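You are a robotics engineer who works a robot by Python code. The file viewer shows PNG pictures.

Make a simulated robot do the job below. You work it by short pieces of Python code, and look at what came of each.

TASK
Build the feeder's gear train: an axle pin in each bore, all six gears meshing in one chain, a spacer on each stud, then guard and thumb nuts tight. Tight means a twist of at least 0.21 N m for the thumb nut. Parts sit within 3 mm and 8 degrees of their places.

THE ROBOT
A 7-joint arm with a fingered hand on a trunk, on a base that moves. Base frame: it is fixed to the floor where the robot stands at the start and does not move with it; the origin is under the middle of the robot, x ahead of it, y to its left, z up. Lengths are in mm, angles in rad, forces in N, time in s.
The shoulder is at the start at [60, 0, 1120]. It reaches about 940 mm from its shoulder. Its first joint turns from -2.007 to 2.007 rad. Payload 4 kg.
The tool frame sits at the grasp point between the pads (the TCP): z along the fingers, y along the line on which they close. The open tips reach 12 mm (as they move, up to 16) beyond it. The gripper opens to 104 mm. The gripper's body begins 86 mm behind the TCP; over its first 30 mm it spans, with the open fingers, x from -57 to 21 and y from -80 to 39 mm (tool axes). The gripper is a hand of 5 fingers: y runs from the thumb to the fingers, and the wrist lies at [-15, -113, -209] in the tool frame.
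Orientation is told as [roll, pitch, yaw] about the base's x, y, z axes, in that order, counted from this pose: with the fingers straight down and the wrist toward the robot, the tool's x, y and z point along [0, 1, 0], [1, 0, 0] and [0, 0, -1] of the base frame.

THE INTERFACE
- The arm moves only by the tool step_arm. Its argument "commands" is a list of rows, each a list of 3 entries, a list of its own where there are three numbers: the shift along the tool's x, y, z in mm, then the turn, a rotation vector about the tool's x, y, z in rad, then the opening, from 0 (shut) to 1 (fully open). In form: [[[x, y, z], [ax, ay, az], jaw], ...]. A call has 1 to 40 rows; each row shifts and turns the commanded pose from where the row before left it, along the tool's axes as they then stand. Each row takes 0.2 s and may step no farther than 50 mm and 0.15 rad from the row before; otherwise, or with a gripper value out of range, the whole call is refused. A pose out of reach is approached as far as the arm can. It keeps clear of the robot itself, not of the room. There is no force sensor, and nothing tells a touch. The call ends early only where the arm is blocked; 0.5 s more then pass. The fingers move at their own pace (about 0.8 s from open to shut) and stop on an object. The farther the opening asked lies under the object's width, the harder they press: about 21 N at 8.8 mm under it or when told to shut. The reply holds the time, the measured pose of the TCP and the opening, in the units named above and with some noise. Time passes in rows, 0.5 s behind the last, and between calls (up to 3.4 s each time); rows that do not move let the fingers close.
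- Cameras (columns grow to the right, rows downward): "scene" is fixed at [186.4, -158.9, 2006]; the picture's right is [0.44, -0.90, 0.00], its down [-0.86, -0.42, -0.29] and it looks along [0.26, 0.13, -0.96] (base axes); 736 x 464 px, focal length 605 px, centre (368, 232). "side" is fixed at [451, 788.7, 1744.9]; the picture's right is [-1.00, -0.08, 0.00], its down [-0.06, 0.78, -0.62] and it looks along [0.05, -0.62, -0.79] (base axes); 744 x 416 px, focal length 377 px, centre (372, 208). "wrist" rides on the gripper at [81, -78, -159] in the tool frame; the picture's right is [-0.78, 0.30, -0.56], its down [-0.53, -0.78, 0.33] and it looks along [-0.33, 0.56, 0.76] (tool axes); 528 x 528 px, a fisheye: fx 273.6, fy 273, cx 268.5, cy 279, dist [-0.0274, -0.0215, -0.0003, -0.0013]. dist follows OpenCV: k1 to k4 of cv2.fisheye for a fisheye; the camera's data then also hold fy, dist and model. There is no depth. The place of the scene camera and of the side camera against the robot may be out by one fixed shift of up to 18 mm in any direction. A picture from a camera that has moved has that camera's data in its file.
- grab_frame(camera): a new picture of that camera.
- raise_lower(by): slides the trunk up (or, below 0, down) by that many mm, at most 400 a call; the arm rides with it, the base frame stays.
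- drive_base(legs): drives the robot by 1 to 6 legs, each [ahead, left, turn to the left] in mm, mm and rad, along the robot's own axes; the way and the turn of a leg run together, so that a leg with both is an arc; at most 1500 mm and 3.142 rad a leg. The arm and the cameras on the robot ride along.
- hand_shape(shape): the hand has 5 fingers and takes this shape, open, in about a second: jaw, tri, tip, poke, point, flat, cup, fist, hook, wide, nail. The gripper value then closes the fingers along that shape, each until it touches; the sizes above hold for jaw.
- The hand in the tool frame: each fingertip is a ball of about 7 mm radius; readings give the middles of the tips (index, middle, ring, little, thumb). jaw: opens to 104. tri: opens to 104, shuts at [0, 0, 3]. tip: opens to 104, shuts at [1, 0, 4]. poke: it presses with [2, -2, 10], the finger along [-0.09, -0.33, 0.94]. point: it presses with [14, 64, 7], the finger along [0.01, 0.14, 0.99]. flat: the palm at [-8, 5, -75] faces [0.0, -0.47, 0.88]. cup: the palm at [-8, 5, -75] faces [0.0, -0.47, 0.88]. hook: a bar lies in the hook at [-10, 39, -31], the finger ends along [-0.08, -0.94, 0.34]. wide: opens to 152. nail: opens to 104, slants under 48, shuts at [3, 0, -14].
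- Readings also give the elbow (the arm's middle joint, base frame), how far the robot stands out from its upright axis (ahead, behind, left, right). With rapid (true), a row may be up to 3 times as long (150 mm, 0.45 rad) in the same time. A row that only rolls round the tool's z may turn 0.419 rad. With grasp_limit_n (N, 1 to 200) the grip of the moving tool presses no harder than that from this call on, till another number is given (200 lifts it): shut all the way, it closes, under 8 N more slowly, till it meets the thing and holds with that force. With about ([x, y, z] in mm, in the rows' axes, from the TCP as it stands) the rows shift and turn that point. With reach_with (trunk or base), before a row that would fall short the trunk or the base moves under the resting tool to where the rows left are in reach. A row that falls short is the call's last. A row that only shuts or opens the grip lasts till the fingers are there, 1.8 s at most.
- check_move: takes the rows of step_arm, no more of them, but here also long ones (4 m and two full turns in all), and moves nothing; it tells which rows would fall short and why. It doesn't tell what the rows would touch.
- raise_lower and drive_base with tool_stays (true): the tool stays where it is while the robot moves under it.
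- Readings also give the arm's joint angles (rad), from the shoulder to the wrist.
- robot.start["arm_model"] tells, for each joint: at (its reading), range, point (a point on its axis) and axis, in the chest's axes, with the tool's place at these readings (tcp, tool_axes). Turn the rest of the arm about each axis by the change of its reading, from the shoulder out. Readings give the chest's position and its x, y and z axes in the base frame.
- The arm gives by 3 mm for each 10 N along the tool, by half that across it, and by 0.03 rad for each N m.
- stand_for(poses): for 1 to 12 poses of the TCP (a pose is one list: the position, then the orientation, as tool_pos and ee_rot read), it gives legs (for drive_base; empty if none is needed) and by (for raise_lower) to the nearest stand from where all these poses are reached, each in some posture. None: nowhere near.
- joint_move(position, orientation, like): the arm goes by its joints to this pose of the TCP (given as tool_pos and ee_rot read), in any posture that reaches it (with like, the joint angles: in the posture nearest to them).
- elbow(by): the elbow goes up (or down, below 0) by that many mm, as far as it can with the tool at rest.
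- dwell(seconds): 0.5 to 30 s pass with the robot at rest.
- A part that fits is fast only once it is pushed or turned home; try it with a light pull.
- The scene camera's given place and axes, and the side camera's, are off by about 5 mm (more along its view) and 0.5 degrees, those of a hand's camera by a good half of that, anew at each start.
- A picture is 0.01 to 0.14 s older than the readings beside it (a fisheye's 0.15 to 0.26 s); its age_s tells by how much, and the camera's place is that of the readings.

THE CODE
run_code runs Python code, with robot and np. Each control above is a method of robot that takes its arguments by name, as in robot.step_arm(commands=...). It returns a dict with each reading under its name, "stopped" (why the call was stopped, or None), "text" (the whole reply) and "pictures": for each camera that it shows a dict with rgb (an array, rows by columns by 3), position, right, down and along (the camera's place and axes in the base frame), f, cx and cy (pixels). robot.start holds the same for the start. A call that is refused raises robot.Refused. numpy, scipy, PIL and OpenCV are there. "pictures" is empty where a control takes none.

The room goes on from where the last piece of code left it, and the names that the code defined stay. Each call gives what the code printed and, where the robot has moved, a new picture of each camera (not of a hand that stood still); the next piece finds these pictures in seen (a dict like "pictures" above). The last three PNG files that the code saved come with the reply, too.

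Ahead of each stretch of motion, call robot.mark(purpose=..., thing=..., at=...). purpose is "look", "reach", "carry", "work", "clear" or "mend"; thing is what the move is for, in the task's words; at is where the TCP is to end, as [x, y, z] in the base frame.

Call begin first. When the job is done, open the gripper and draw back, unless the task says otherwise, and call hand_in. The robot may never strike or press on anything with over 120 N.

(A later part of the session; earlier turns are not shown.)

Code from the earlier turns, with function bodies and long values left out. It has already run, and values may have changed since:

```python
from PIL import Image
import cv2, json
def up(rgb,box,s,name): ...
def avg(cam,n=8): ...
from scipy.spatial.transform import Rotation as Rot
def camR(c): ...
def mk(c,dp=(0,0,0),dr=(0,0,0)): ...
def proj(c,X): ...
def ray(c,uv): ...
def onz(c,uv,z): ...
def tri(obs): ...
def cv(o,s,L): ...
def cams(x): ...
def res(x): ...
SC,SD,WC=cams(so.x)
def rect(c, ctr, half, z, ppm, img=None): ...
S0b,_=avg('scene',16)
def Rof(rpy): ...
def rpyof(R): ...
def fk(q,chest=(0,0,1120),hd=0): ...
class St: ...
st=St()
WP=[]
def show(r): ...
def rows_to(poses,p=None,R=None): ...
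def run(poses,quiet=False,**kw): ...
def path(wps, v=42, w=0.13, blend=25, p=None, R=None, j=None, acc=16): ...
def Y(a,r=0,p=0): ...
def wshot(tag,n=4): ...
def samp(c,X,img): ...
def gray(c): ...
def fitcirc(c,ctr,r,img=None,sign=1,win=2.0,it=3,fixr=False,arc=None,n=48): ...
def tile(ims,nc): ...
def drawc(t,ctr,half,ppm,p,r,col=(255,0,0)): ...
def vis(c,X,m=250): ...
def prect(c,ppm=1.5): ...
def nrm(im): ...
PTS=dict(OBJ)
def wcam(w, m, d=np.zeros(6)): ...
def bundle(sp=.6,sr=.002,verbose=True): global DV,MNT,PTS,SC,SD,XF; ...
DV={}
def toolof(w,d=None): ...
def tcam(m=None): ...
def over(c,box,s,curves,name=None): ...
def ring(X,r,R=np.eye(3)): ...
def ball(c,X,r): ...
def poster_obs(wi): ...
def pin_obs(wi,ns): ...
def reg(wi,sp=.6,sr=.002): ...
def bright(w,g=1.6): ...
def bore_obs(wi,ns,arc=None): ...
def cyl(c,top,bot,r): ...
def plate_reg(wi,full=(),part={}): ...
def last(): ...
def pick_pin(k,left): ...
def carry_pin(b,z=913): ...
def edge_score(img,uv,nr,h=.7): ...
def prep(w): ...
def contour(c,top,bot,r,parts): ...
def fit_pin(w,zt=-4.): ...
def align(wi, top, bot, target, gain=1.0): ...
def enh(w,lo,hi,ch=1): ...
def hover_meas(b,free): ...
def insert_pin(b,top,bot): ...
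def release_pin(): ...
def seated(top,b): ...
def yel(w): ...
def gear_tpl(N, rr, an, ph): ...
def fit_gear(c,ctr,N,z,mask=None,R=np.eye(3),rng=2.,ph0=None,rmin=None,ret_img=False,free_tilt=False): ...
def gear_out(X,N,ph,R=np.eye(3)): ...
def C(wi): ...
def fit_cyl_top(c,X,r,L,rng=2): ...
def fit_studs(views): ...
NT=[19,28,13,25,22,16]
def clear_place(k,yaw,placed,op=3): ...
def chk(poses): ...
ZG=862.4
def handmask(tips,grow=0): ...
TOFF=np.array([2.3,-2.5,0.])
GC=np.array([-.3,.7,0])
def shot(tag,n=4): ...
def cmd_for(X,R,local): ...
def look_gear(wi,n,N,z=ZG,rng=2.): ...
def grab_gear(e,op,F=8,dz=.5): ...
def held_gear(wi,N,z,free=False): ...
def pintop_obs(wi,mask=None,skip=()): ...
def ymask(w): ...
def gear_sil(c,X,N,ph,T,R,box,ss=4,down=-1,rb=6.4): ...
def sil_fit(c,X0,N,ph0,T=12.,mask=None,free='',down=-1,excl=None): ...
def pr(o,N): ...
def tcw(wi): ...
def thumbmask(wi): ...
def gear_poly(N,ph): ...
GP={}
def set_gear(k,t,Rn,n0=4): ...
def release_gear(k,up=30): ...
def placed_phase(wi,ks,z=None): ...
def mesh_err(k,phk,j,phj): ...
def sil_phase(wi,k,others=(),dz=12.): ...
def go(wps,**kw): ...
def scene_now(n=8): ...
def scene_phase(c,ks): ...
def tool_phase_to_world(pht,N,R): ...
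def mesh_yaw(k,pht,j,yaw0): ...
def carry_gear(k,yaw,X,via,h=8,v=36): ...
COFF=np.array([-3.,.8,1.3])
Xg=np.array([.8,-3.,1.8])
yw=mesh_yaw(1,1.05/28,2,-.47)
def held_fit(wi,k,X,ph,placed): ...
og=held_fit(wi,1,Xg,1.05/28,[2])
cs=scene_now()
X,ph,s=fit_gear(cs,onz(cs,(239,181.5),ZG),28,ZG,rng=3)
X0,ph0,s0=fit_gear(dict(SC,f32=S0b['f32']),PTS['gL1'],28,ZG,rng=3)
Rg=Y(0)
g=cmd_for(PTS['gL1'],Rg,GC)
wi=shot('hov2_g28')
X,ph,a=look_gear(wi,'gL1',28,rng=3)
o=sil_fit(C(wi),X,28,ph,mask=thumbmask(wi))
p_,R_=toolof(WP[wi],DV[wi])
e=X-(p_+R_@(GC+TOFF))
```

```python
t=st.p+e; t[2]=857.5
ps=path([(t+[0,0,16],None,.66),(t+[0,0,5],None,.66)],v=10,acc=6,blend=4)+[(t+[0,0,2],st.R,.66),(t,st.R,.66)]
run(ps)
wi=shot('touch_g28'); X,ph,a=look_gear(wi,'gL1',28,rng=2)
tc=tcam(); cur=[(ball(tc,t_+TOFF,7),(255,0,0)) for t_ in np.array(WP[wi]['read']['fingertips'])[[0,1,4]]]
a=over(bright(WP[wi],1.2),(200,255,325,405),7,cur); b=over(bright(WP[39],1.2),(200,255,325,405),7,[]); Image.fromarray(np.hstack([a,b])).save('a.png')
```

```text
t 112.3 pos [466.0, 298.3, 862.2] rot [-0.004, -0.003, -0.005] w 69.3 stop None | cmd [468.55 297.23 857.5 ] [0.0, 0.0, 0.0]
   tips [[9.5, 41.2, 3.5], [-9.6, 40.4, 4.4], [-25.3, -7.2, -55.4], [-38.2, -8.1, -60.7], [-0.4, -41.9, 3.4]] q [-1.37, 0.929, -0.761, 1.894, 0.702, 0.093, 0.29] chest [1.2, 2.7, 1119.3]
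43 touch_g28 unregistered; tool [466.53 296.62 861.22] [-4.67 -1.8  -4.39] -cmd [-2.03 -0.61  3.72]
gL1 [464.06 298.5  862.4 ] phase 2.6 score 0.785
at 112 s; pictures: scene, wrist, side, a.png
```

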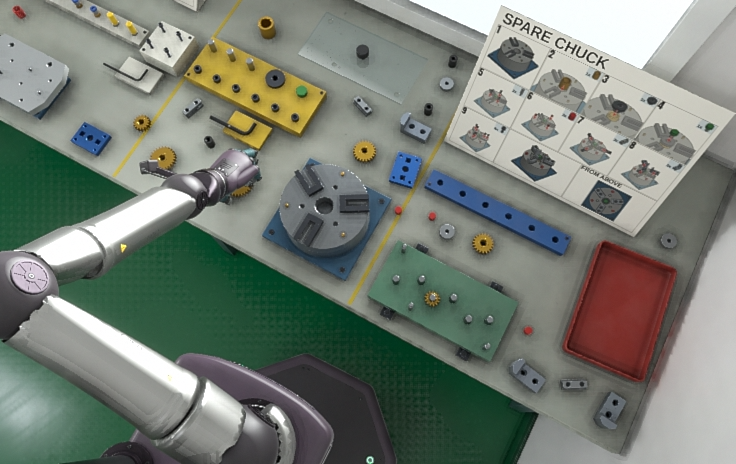

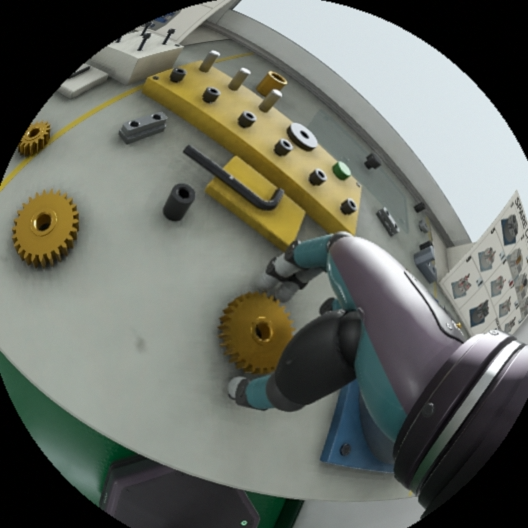

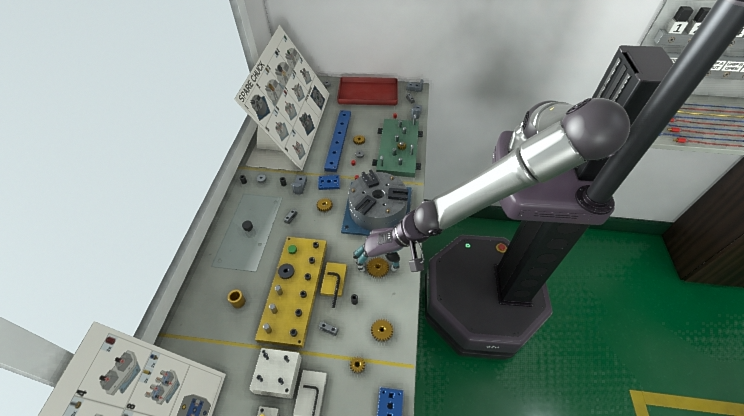

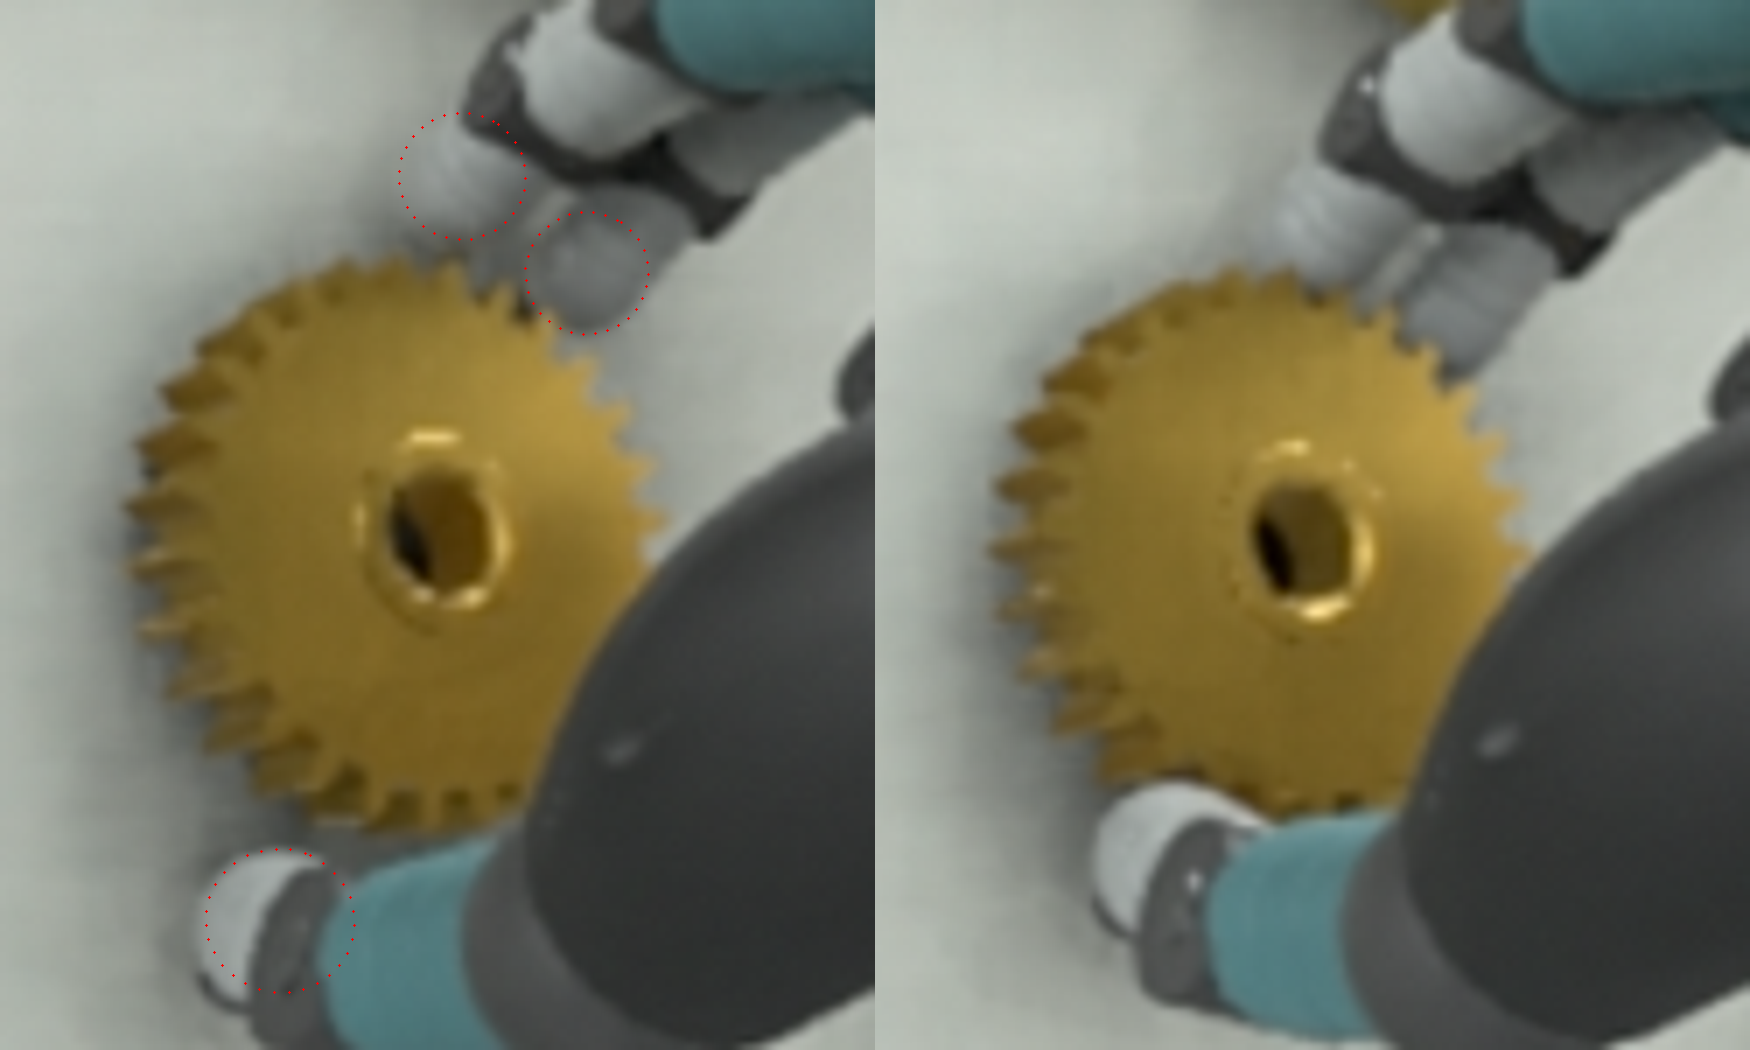

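```python
t=st.p.copy(); t[2]=859.8
run([(t,st.R,.62),(t,st.R,0),(t,st.R,0),(t,st.R,0)],grasp_limit_n=12)
wi=shot('grip2_g28'); o1=sil_fit(tcw(wi),np.r_[(GC+TOFF)[:2],-.7],28,None,mask=thumbmask(wi),down=1);pr(o1,28)
robot.mark(purpose='carry',thing='gear (28 teeth)',at=[442,-118,884])
run(path([(st.p+[0,0,26],None,0)],v=8,acc=4))
wi=shot('lift2_g28')
for fr in ('t','z',''):
    o=sil_fit(tcw(wi),o1['X'],28,o1['ph'],mask=thumbmask(wi),down=1,free=fr);pr(o,28)
a=over(bright(WP[wi-1],1.2),(200,255,325,405),7,[]); b=over(bright(WP[wi],1.2),(200,255,325,405),7,[]); Image.fromarray(np.hstack([a,b])).save('a.png')
print(mesh_yaw(1,o['ph'],2,-.47))
```

```text
t 113.6 pos [466.1, 297.9, 862.6] rot [-0.004, 0.001, -0.003] w 52.1 stop None | cmd [468.55 297.23 859.8 ] [0.0, 0.0, 0.0]
   tips [[9.0, 34.7, 3.6], [-8.3, 33.5, 3.9], [-25.1, -7.4, -61.4], [-36.8, -7.8, -67.8], [1.4, -33.1, 3.1]] q [-1.368, 0.925, -0.763, 1.895, 0.7, 0.096, 0.288] chest [1.7, 2.9, 1119.1]
44 grip2_g28 n 22 tool [466.7  298.02 861.51] [-2.83  0.89 -0.16] -cmd [-1.85  0.79  1.71] d [ 0.26  0.08 -0.25] [1.   0.23 1.37] rms 0.11
X [ 1.99 -1.74 -0.7 ] ph 3.46 T 12.0 tilt [0. 0.] rms 0.086
t 115.1 pos [465.9, 298.9, 887.0] rot [-0.006, 0.003, -0.003] w 51.7 stop None | cmd [468.55 297.23 885.8 ] [0.0, 0.0, 0.0]
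   tips [[9.0, 34.7, 3.6], [-8.9, 34.3, 4.2], [-25.3, -5.2, -65.4], [-36.4, -4.9, -71.0], [0.4, -32.9, 3.0]] q [-1.415, 0.885, -0.833, 1.902, 0.679, 0.161, 0.293] chest [1.7, 3.0, 1119.1]
45 lift2_g28 unregistered; tool [465.66 297.14 888.34] [-5.93  4.4  -4.12] -cmd [-2.89 -0.09  2.54]
X [ 1.48 -2.38 -0.7 ] ph 3.46 T 12.0 tilt [-0.8  2.6] rms 0.04
X [ 1.34 -1.76  0.15] ph 3.68 T 12.0 tilt [0. 0.] rms 0.045
X [ 1.62 -2.18 -0.7 ] ph 3.74 T 12.0 tilt [0. 0.] rms 0.045
-0.5201003222989358
at 115 s; pictures: scene, wrist, side, a.png
```

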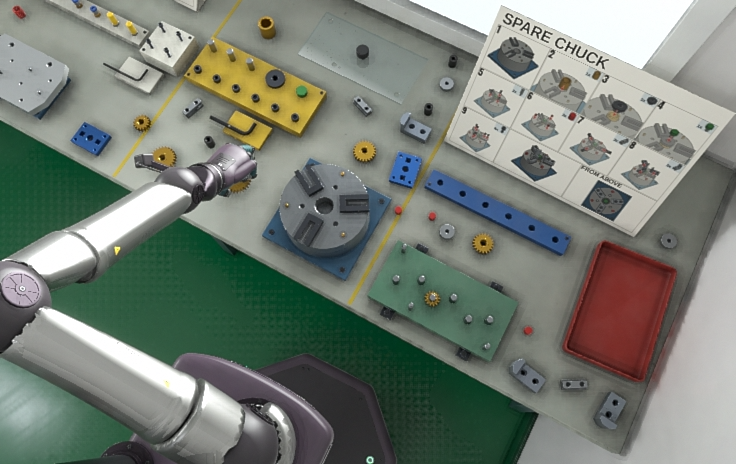

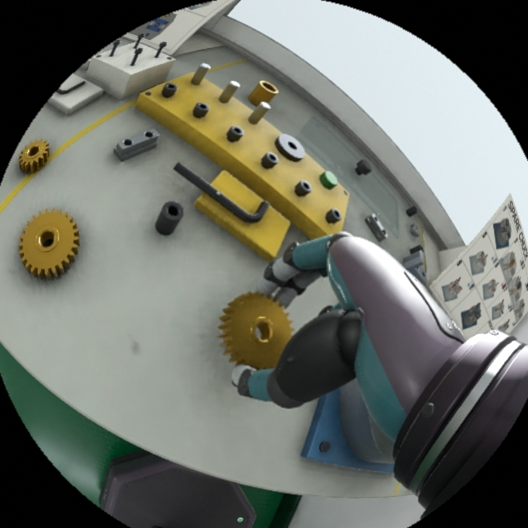

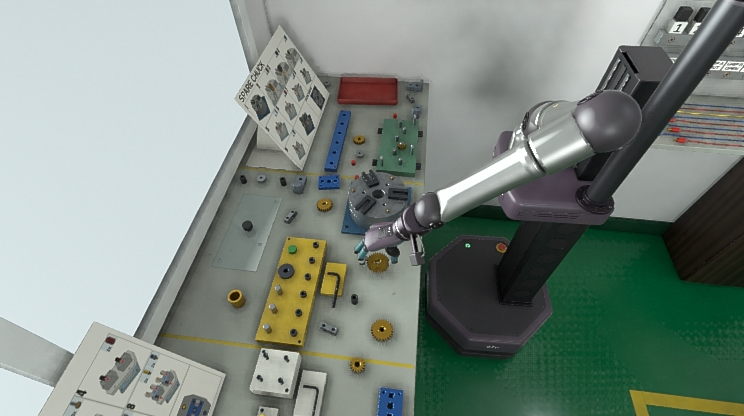

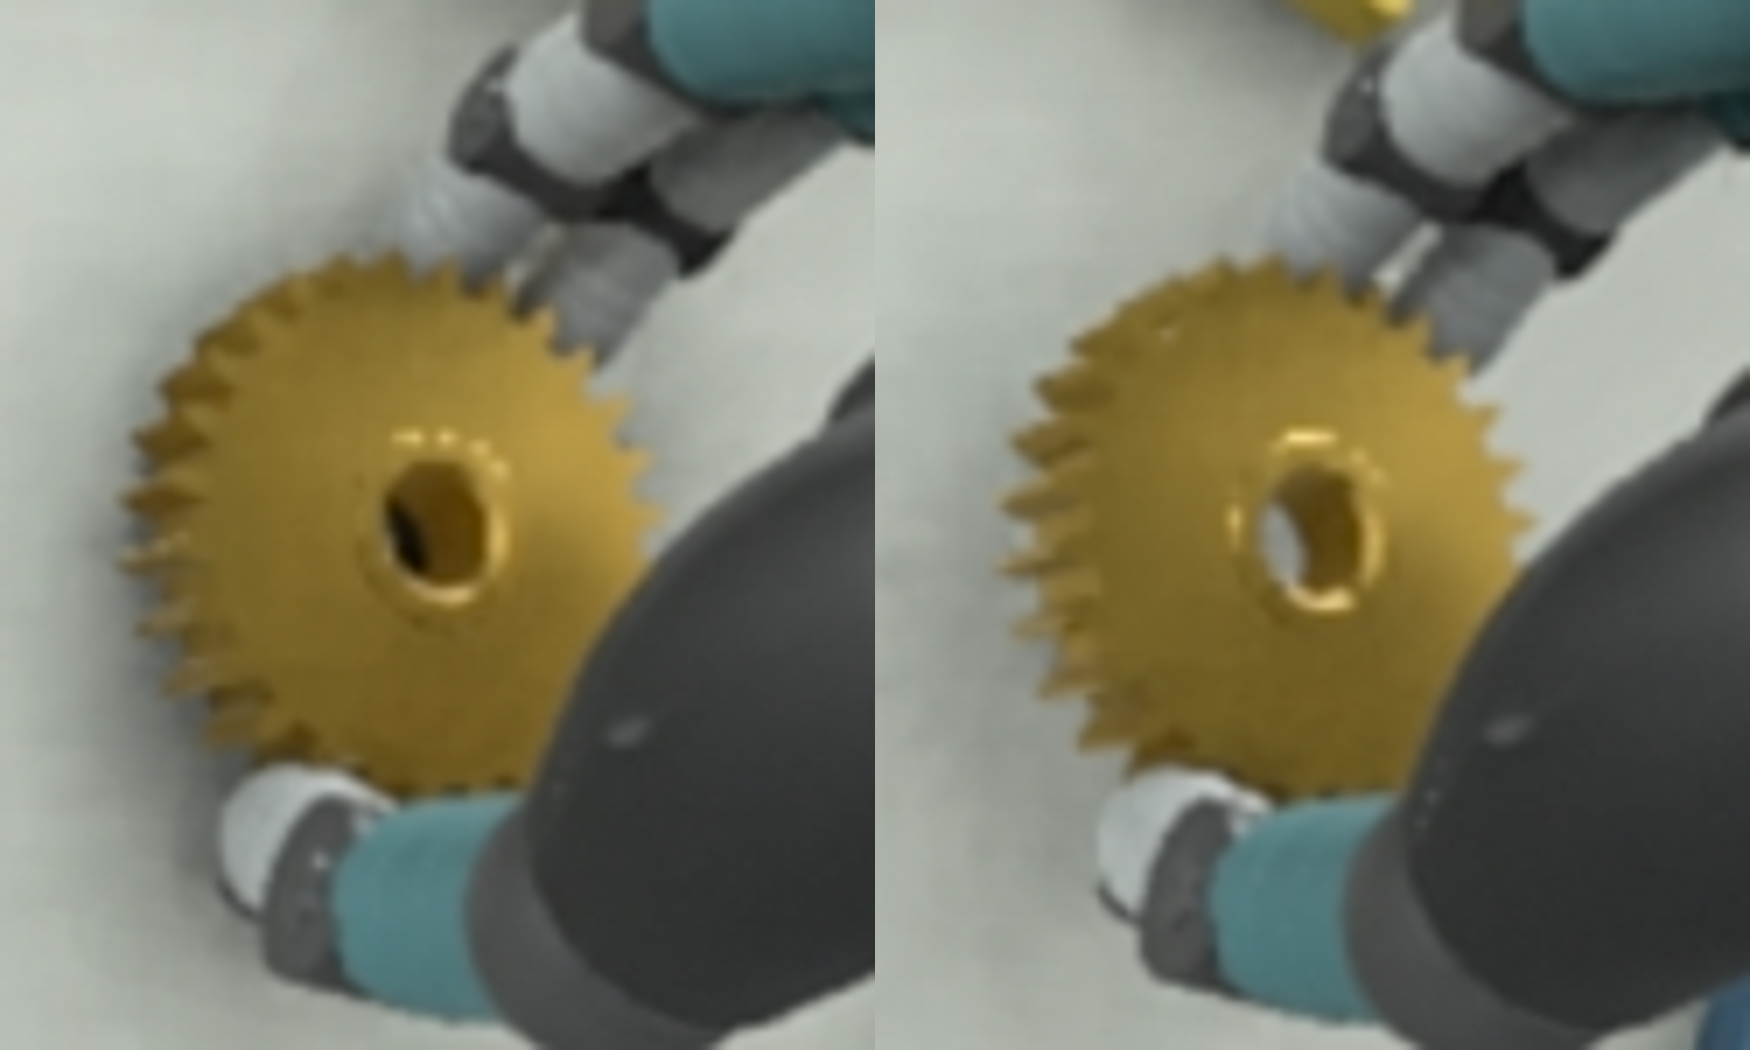

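```python
r=robot.dwell(seconds=2); st.last=r; show(r)
wi=shot('dwell_g28')
for fr in ('t','z',''):
    o=sil_fit(tcw(wi),o1['X'],28,o1['ph'],mask=thumbmask(wi),down=1,free=fr);pr(o,28)
a=over(bright(WP[wi-1],1.2),(200,255,325,405),7,[]); b=over(bright(WP[wi],1.2),(200,255,325,405),7,[]); Image.fromarray(np.hstack([a,b])).save('a.png')
```

```text
t 117.1 pos [466.0, 299.2, 887.1] rot [-0.006, 0.003, -0.003] w 51.7 stop None | cmd [468.55 297.23 885.8 ] [0.0, 0.0, 0.0]
   tips [[9.0, 34.7, 3.6], [-8.9, 34.3, 4.2], [-25.3, -5.2, -65.4], [-36.4, -4.9, -71.0], [0.4, -32.9, 3.0]] q [-1.417, 0.885, -0.833, 1.902, 0.679, 0.161, 0.293] chest [1.8, 3.0, 1119.1]
46 dwell_g28 unregistered; tool [465.83 297.49 888.45] [-5.74  4.15 -3.81] -cmd [-2.72  0.27  2.65]
X [ 1.54 -2.32 -0.7 ] ph 3.52 T 12.0 tilt [-0.6  1.7] rms 0.04
X [ 1.35 -1.78  0.12] ph 3.68 T 12.0 tilt [0. 0.] rms 0.044
X [ 1.63 -2.19 -0.7 ] ph 3.74 T 12.0 tilt [0. 0.] rms 0.044
at 117 s; pictures: scene, wrist, side, a.png
```

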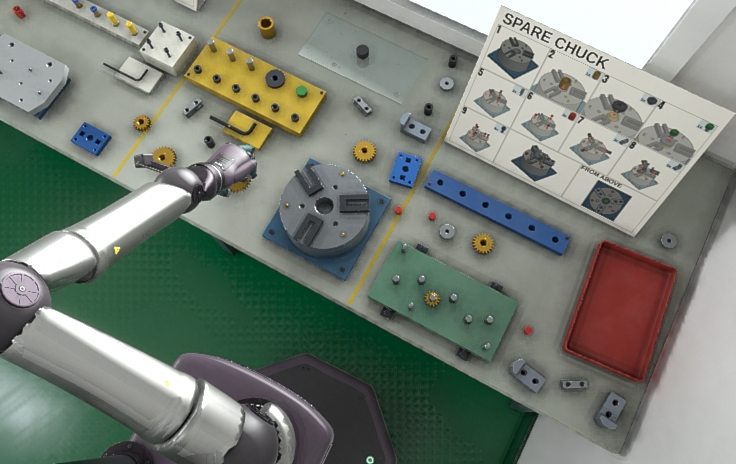

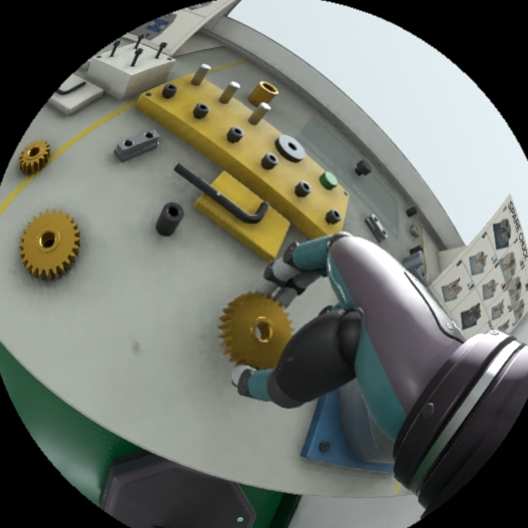

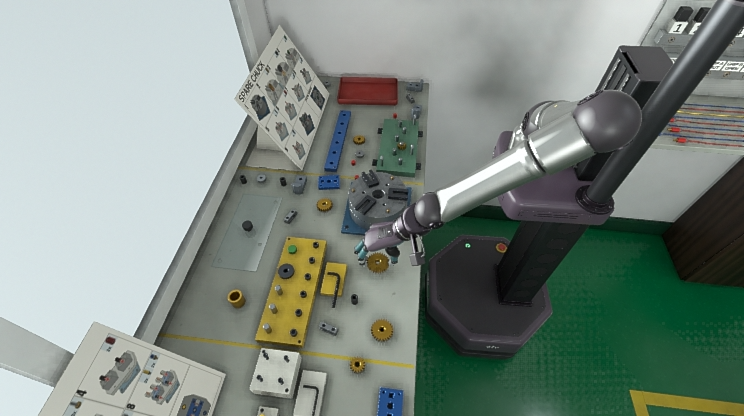

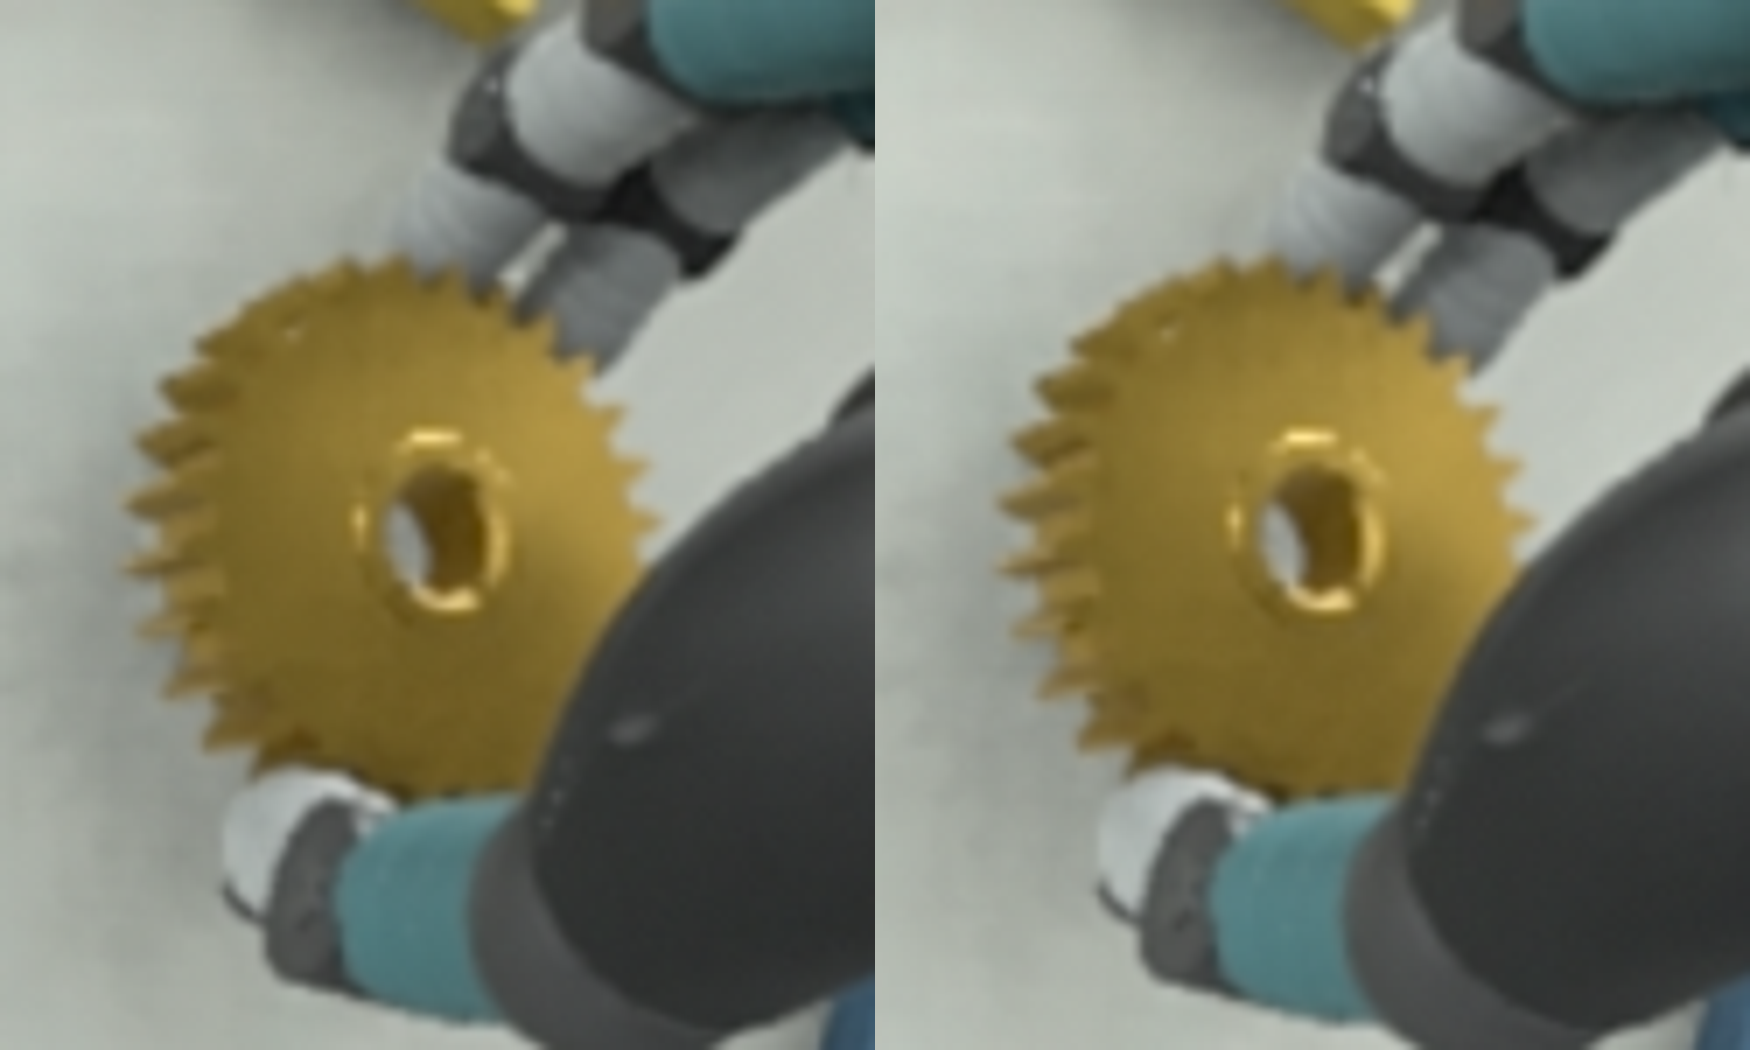

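```python
Xg=np.array([1.6,-2.2,-.5]); yw=mesh_yaw(1,3.7/28,2,-.47)
r=run(path([((468,295,940),None,0),((467,275,968),Y(-.04),0)],v=20,acc=5,blend=15))
if r['gripper_width']>49:
    wi=carry_gear(1,yw,Xg,[((464,225,980),Y(-.1),0),((452,-30,980),Y(yw),0)],v=30)
    og=held_fit(wi,1,Xg,3.7/28,[2])
```

```text
t 119.1 pos [465.0, 277.0, 969.3] rot [-0.001, 0.0, -0.039] w 51.8 stop None | cmd [467. 275. 968.] [0.0, 0.0, -0.04]
   tips [[9.0, 34.7, 3.6], [-8.9, 34.3, 4.2], [-25.3, -5.2, -65.4], [-36.4, -4.9, -71.0], [0.4, -32.9, 3.0]] q [-1.564, 0.749, -1.075, 1.941, 0.578, 0.333, 0.325] chest [1.6, 2.8, 1119.1]
t 123.0 pos [441.3, -118.8, 914.4] rot [-0.005, -0.004, -0.521] w 51.6 stop None | cmd [ 443.39 -120.    912.06] [0.0, 0.0, -0.522]
   tips [[9.1, 33.8, 5.0], [-8.9, 34.3, 2.6], [-25.2, -3.3, -64.8], [-36.4, -4.9, -71.0], [0.4, -32.9, 3.0]] q [-0.038, 0.426, -0.335, 2.306, 0.234, -0.201, 0.052] chest [1.7, 1.1, 1120.9]
47 hov_b1 n 38 tool [ 441.18 -119.84  915.11] [  -7.89   -3.64 -522.53] -cmd [-2.21  0.16  3.04] d [-0.26 -0.15  0.18] [-2.2  -0.7  -0.21] rms 0.05
  q 0 [0.31 1.19]
47 hov_b1 n 39 tool [ 440.93 -120.41  915.37] [  -7.85   -2.96 -520.91] -cmd [-2.47 -0.41  3.31] d [-0.6  -0.82  0.5 ] [-1.83 -0.13  1.4 ] rms 0.1
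X [ 1.57 -2.58 -0.5 ] ph 3.71 T 12.0 tilt [0.4 0.4] rms 0.045
X [ 1.19 -2.08  0.61] ph 3.67 T 12.0 tilt [0. 0.] rms 0.042
X [ 1.63 -2.63 -0.5 ] ph 3.72 T 12.0 tilt [0. 0.] rms 0.046
err [ -0.16   1.07 -31.99]
at 123 s; pictures: scene, wrist, side, b.png, a.png
```

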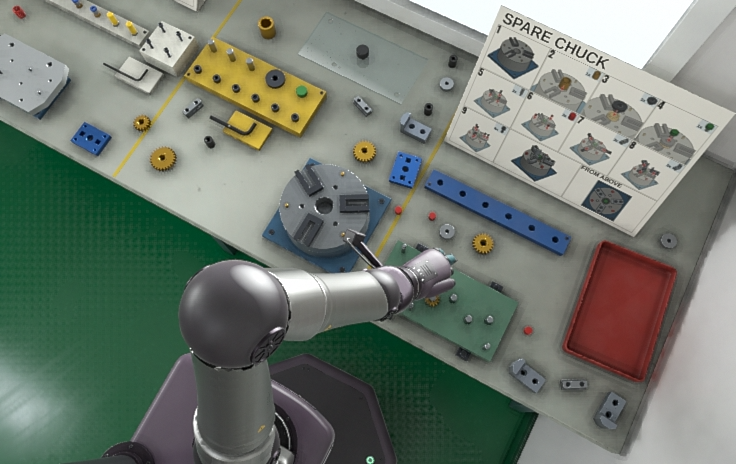

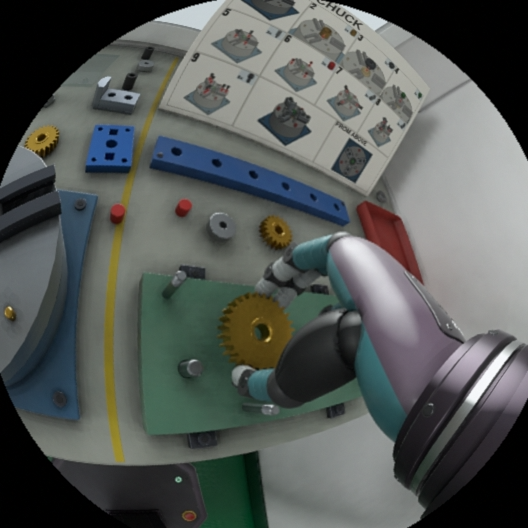

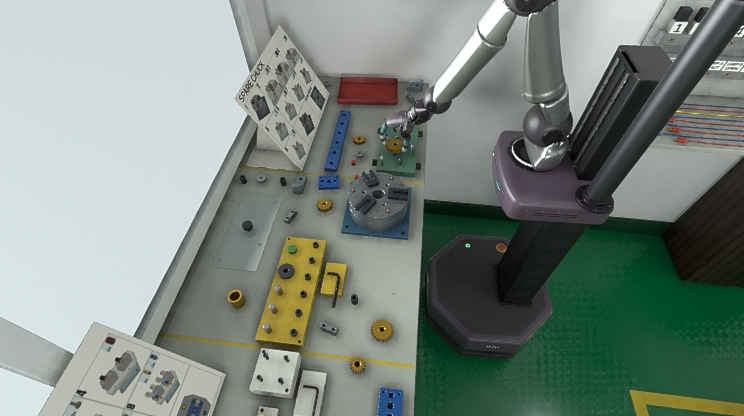

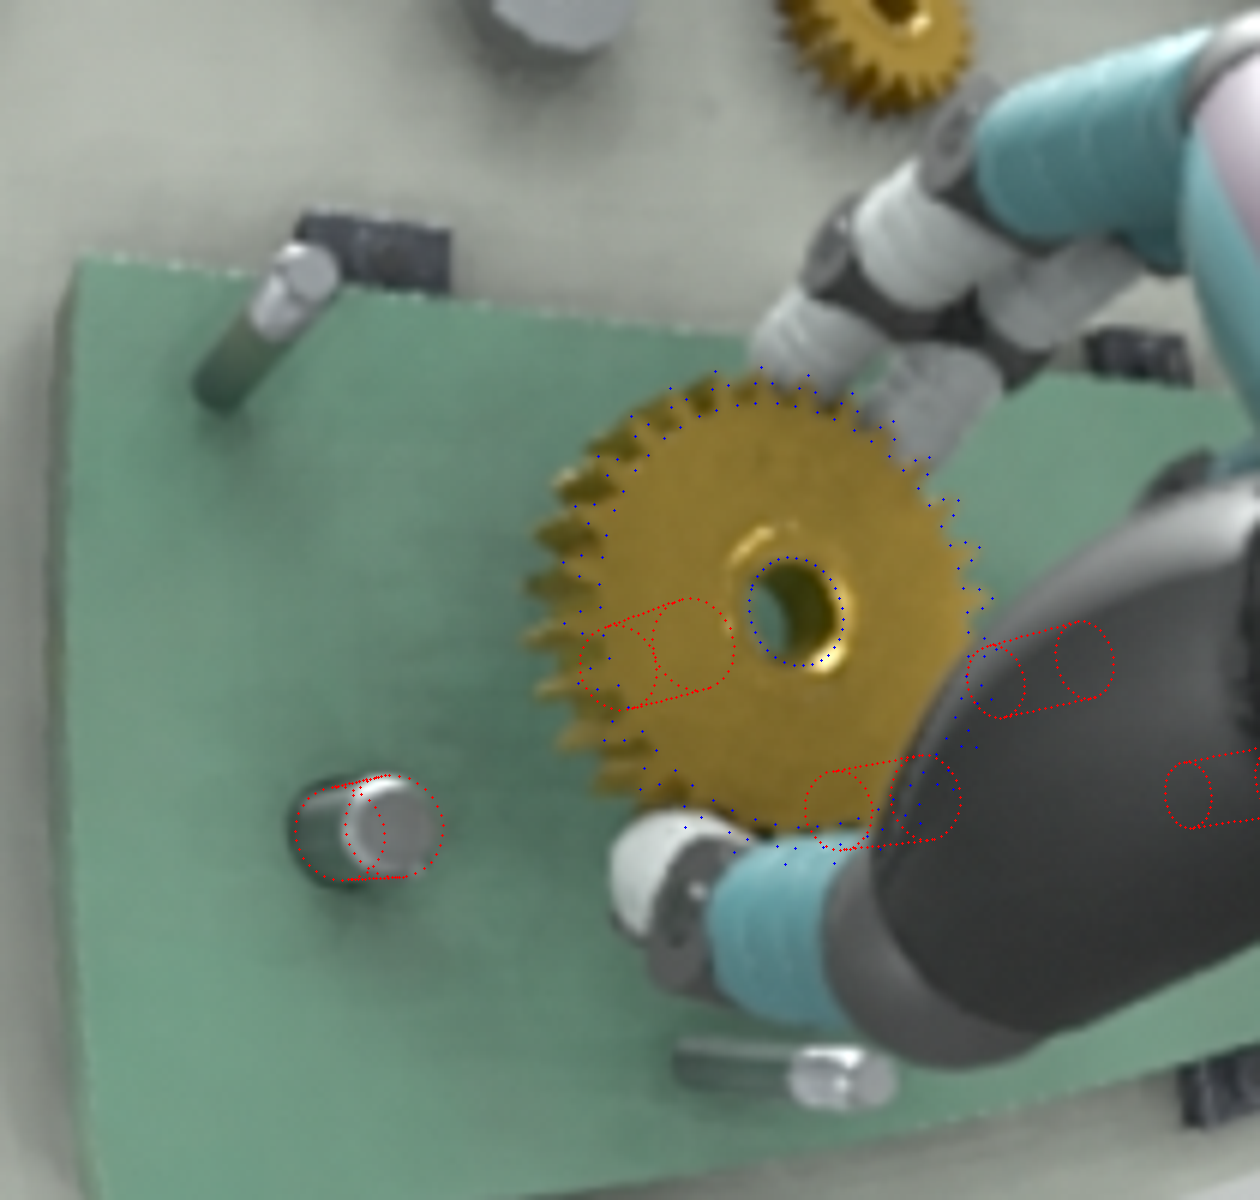

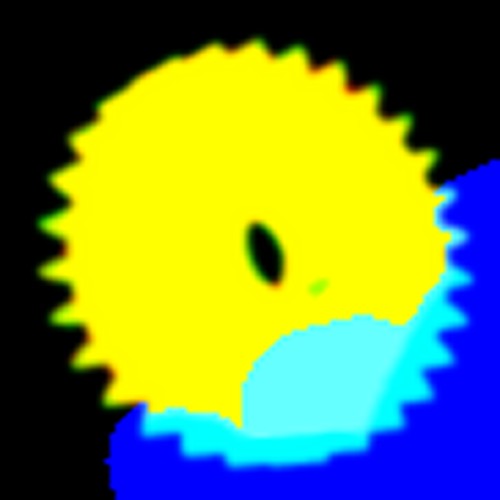

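```python
PTS['q0']=PTS['b0']+[.25,.5,21.2];PTS['q1']=PTS['b1']+[.4,-.1,21.2];PTS['q2']=PTS['b2']+[.3,.1,21.2]
def start_gear(wi,k,o,j=None,dxy=(0,0)):
    bot=o['X']+[0,0,12]; B=PTS['b%d'%k]+np.r_[dxy,0]
    p_,R_=toolof(WP[wi],DV[wi]); pc,Rc=WP[wi]['cmd']
    a=R_@o['R']@[0,0,1.]; Q=Rot.from_rotvec(np.cross(a,[0,0,-1.]))
    if j is not None:
        e=mesh_err(k,tool_phase_to_world(o['ph'],NT[k],R_),j,GP[j]); print('mesh err (rad of a tooth period 6.28)',e); Q=Rot.from_euler('z',e/NT[k])*Q
    Q=Q.as_matrix(); t=pc+(B-Q@R_@bot)-p_; Rn=Q@Rc
    run(path([(t+[0,0,25],Rn,0),(t+[0,0,16],Rn,0)],v=4.5,acc=4,blend=2))
    w2=shot('on_b%d'%k); pintop_obs(w2,skip=(k,)); c=reg(w2)
    over(bright(c,1.2),(190,265,330,405),7,[(proj(c,ring(PTS['q%d'%k],6)),(255,0,0))],'a.png')
    return t,Rn
t,Rn=start_gear(wi,1,og,2,(.2,0))
```

```text
mesh err (rad of a tooth period 6.28) 0.0059690718783933505
t 124.9 pos [440.8, -117.4, 897.8] rot [0.004, 0.002, -0.521] w 51.6 stop None | cmd [ 443.42 -119.03  896.06] [0.008, 0.003, -0.521]
   tips [[9.1, 33.8, 5.0], [-8.9, 34.3, 2.6], [-25.2, -3.3, -64.8], [-36.4, -4.9, -71.0], [0.4, -32.9, 3.0]] q [0.028, 0.482, -0.265, 2.306, 0.199, -0.262, 0.091] chest [1.7, 1.0, 1120.9]
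48 on_b1 n 35 tool [ 440.58 -118.34  896.66] [   3.5    -0.54 -524.36] -cmd [-2.84  0.69  0.61] d [ 0.66 -1.51  0.4 ] [-1.25 -1.4   0.55] rms 0.06
  q 0 [0.14 0.93]
48 on_b1 n 36 tool [ 440.43 -118.88  896.84] [   3.6    -0.04 -522.93] -cmd [-2.98  0.15  0.78] d [ 0.42 -2.14  0.62] [-0.9  -1.02  1.98] rms 0.08
at 125 s; pictures: scene, wrist, side, a.png
```

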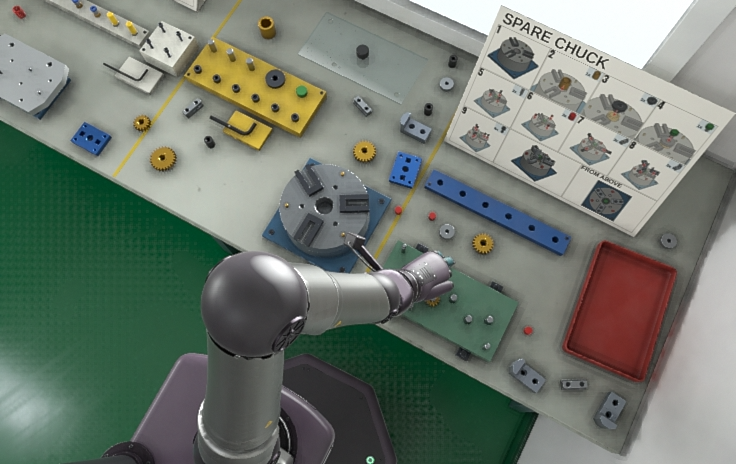

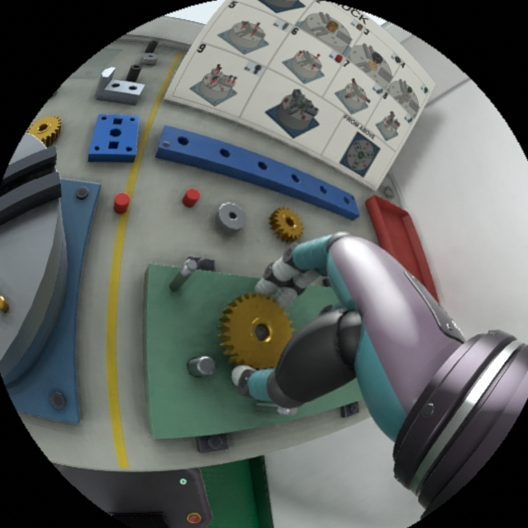

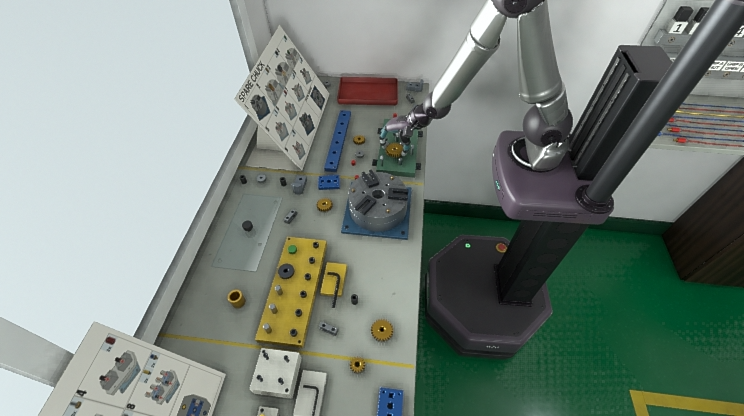

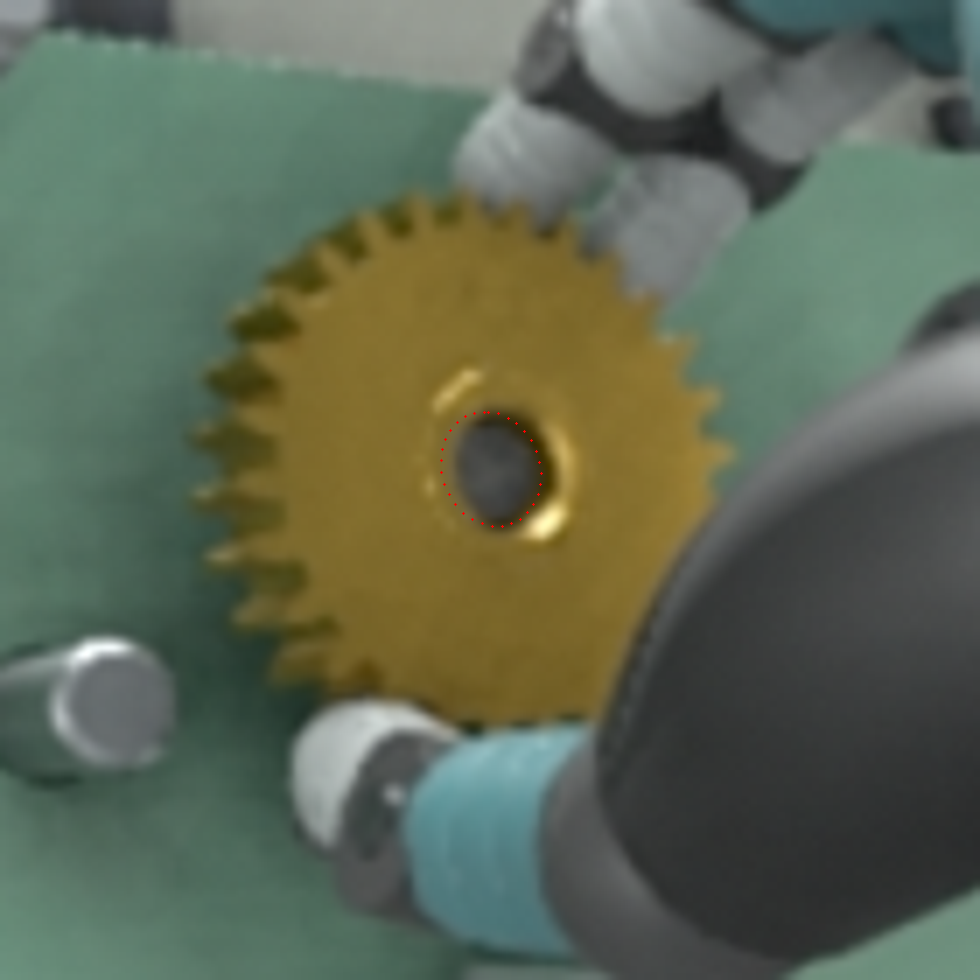

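```python
def lower_gear(k,ztop):
    # ztop: the gear's top face in the tool frame
    wi=last(); p_,R_=toolof(WP[wi],DV[wi]); off=np.clip(p_[2]-st.p[2],0,2); t=st.p.copy(); t[2]=PTS['b%d'%k][2]+12+ztop-off
    z0=st.p[2]-t[2]
    r=run([(t+[0,0,z],st.R,0) for z in np.linspace(z0,7,4)[1:]])
    w2=shot('mesh_b%d'%k,2); p_,R_=toolof(WP[w2],DV[w2]); lag=p_[2]-st.p[2]-off; print('held up by',lag)
    if lag>2.5: return False
    r=run([(t+[0,0,z],st.R,0) for z in (3.5,1,-.3)]); return True
if lower_gear(1,-.5):
    wi=release_gear(1,38); GP[1]=sil_phase(wi,1,others=(2,))
    c=C(wi); over(bright(c,1.2),(170,270,330,420),7,[(proj(c,gear_out(PTS['b1']+[0,0,12],28,GP[1])),(255,0,0))],'a.png')
```

```text
t 126.1 pos [441.5, -117.9, 891.0] rot [0.004, 0.002, -0.521] w 51.6 stop None | cmd [ 443.42 -119.03  889.58] [0.008, 0.003, -0.521]
   tips [[9.1, 33.8, 5.0], [-8.9, 34.3, 2.6], [-25.2, -3.3, -64.8], [-36.4, -4.9, -71.0], [0.4, -32.9, 3.0]] q [0.042, 0.503, -0.25, 2.307, 0.19, -0.284, 0.099] chest [1.8, 1.0, 1120.9]
49 mesh_b1 n 34 tool [ 440.45 -118.26  890.21] [   3.33   -1.19 -524.78] -cmd [-2.97  0.77  0.62] d [-0.2  -0.14  0.38] [-1.33 -0.91  0.61] rms 0.06
held up by -0.15884797809803786
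t 126.9 pos [440.6, -117.4, 885.3] rot [0.004, 0.0, -0.521] w 51.6 stop None | cmd [ 443.42 -119.03  882.28] [0.008, 0.003, -0.521]
   tips [[9.1, 33.8, 5.0], [-8.9, 34.3, 2.6], [-25.2, -3.3, -64.8], [-36.4, -4.9, -71.0], [0.4, -32.9, 3.0]] q [0.051, 0.525, -0.239, 2.306, 0.187, -0.305, 0.108] chest [1.7, 1.0, 1121.0]
50 after_g1 n 38 tool [ 438.94 -118.13  921.38] [   3.07    2.13 -523.61] -cmd [-4.48  0.9   1.1 ] d [-0.46 -0.07 -0.51] [-1.73  1.   -0.2 ] rms 0.06
  q 0 [-0.11  0.7 ]  q 1 [-0.66  0.78]
50 after_g1 n 40 tool [ 439.12 -118.55  921.54] [   2.8     2.71 -522.93] -cmd [-4.3   0.48  1.25] d [-0.25 -0.52 -0.32] [-1.68  1.63  0.48] rms 0.11
gear 1 sil [-0.42 -0.78  0.89] 25.8 anti 134.1
at 129 s; pictures: scene, wrist, side, a.png
```

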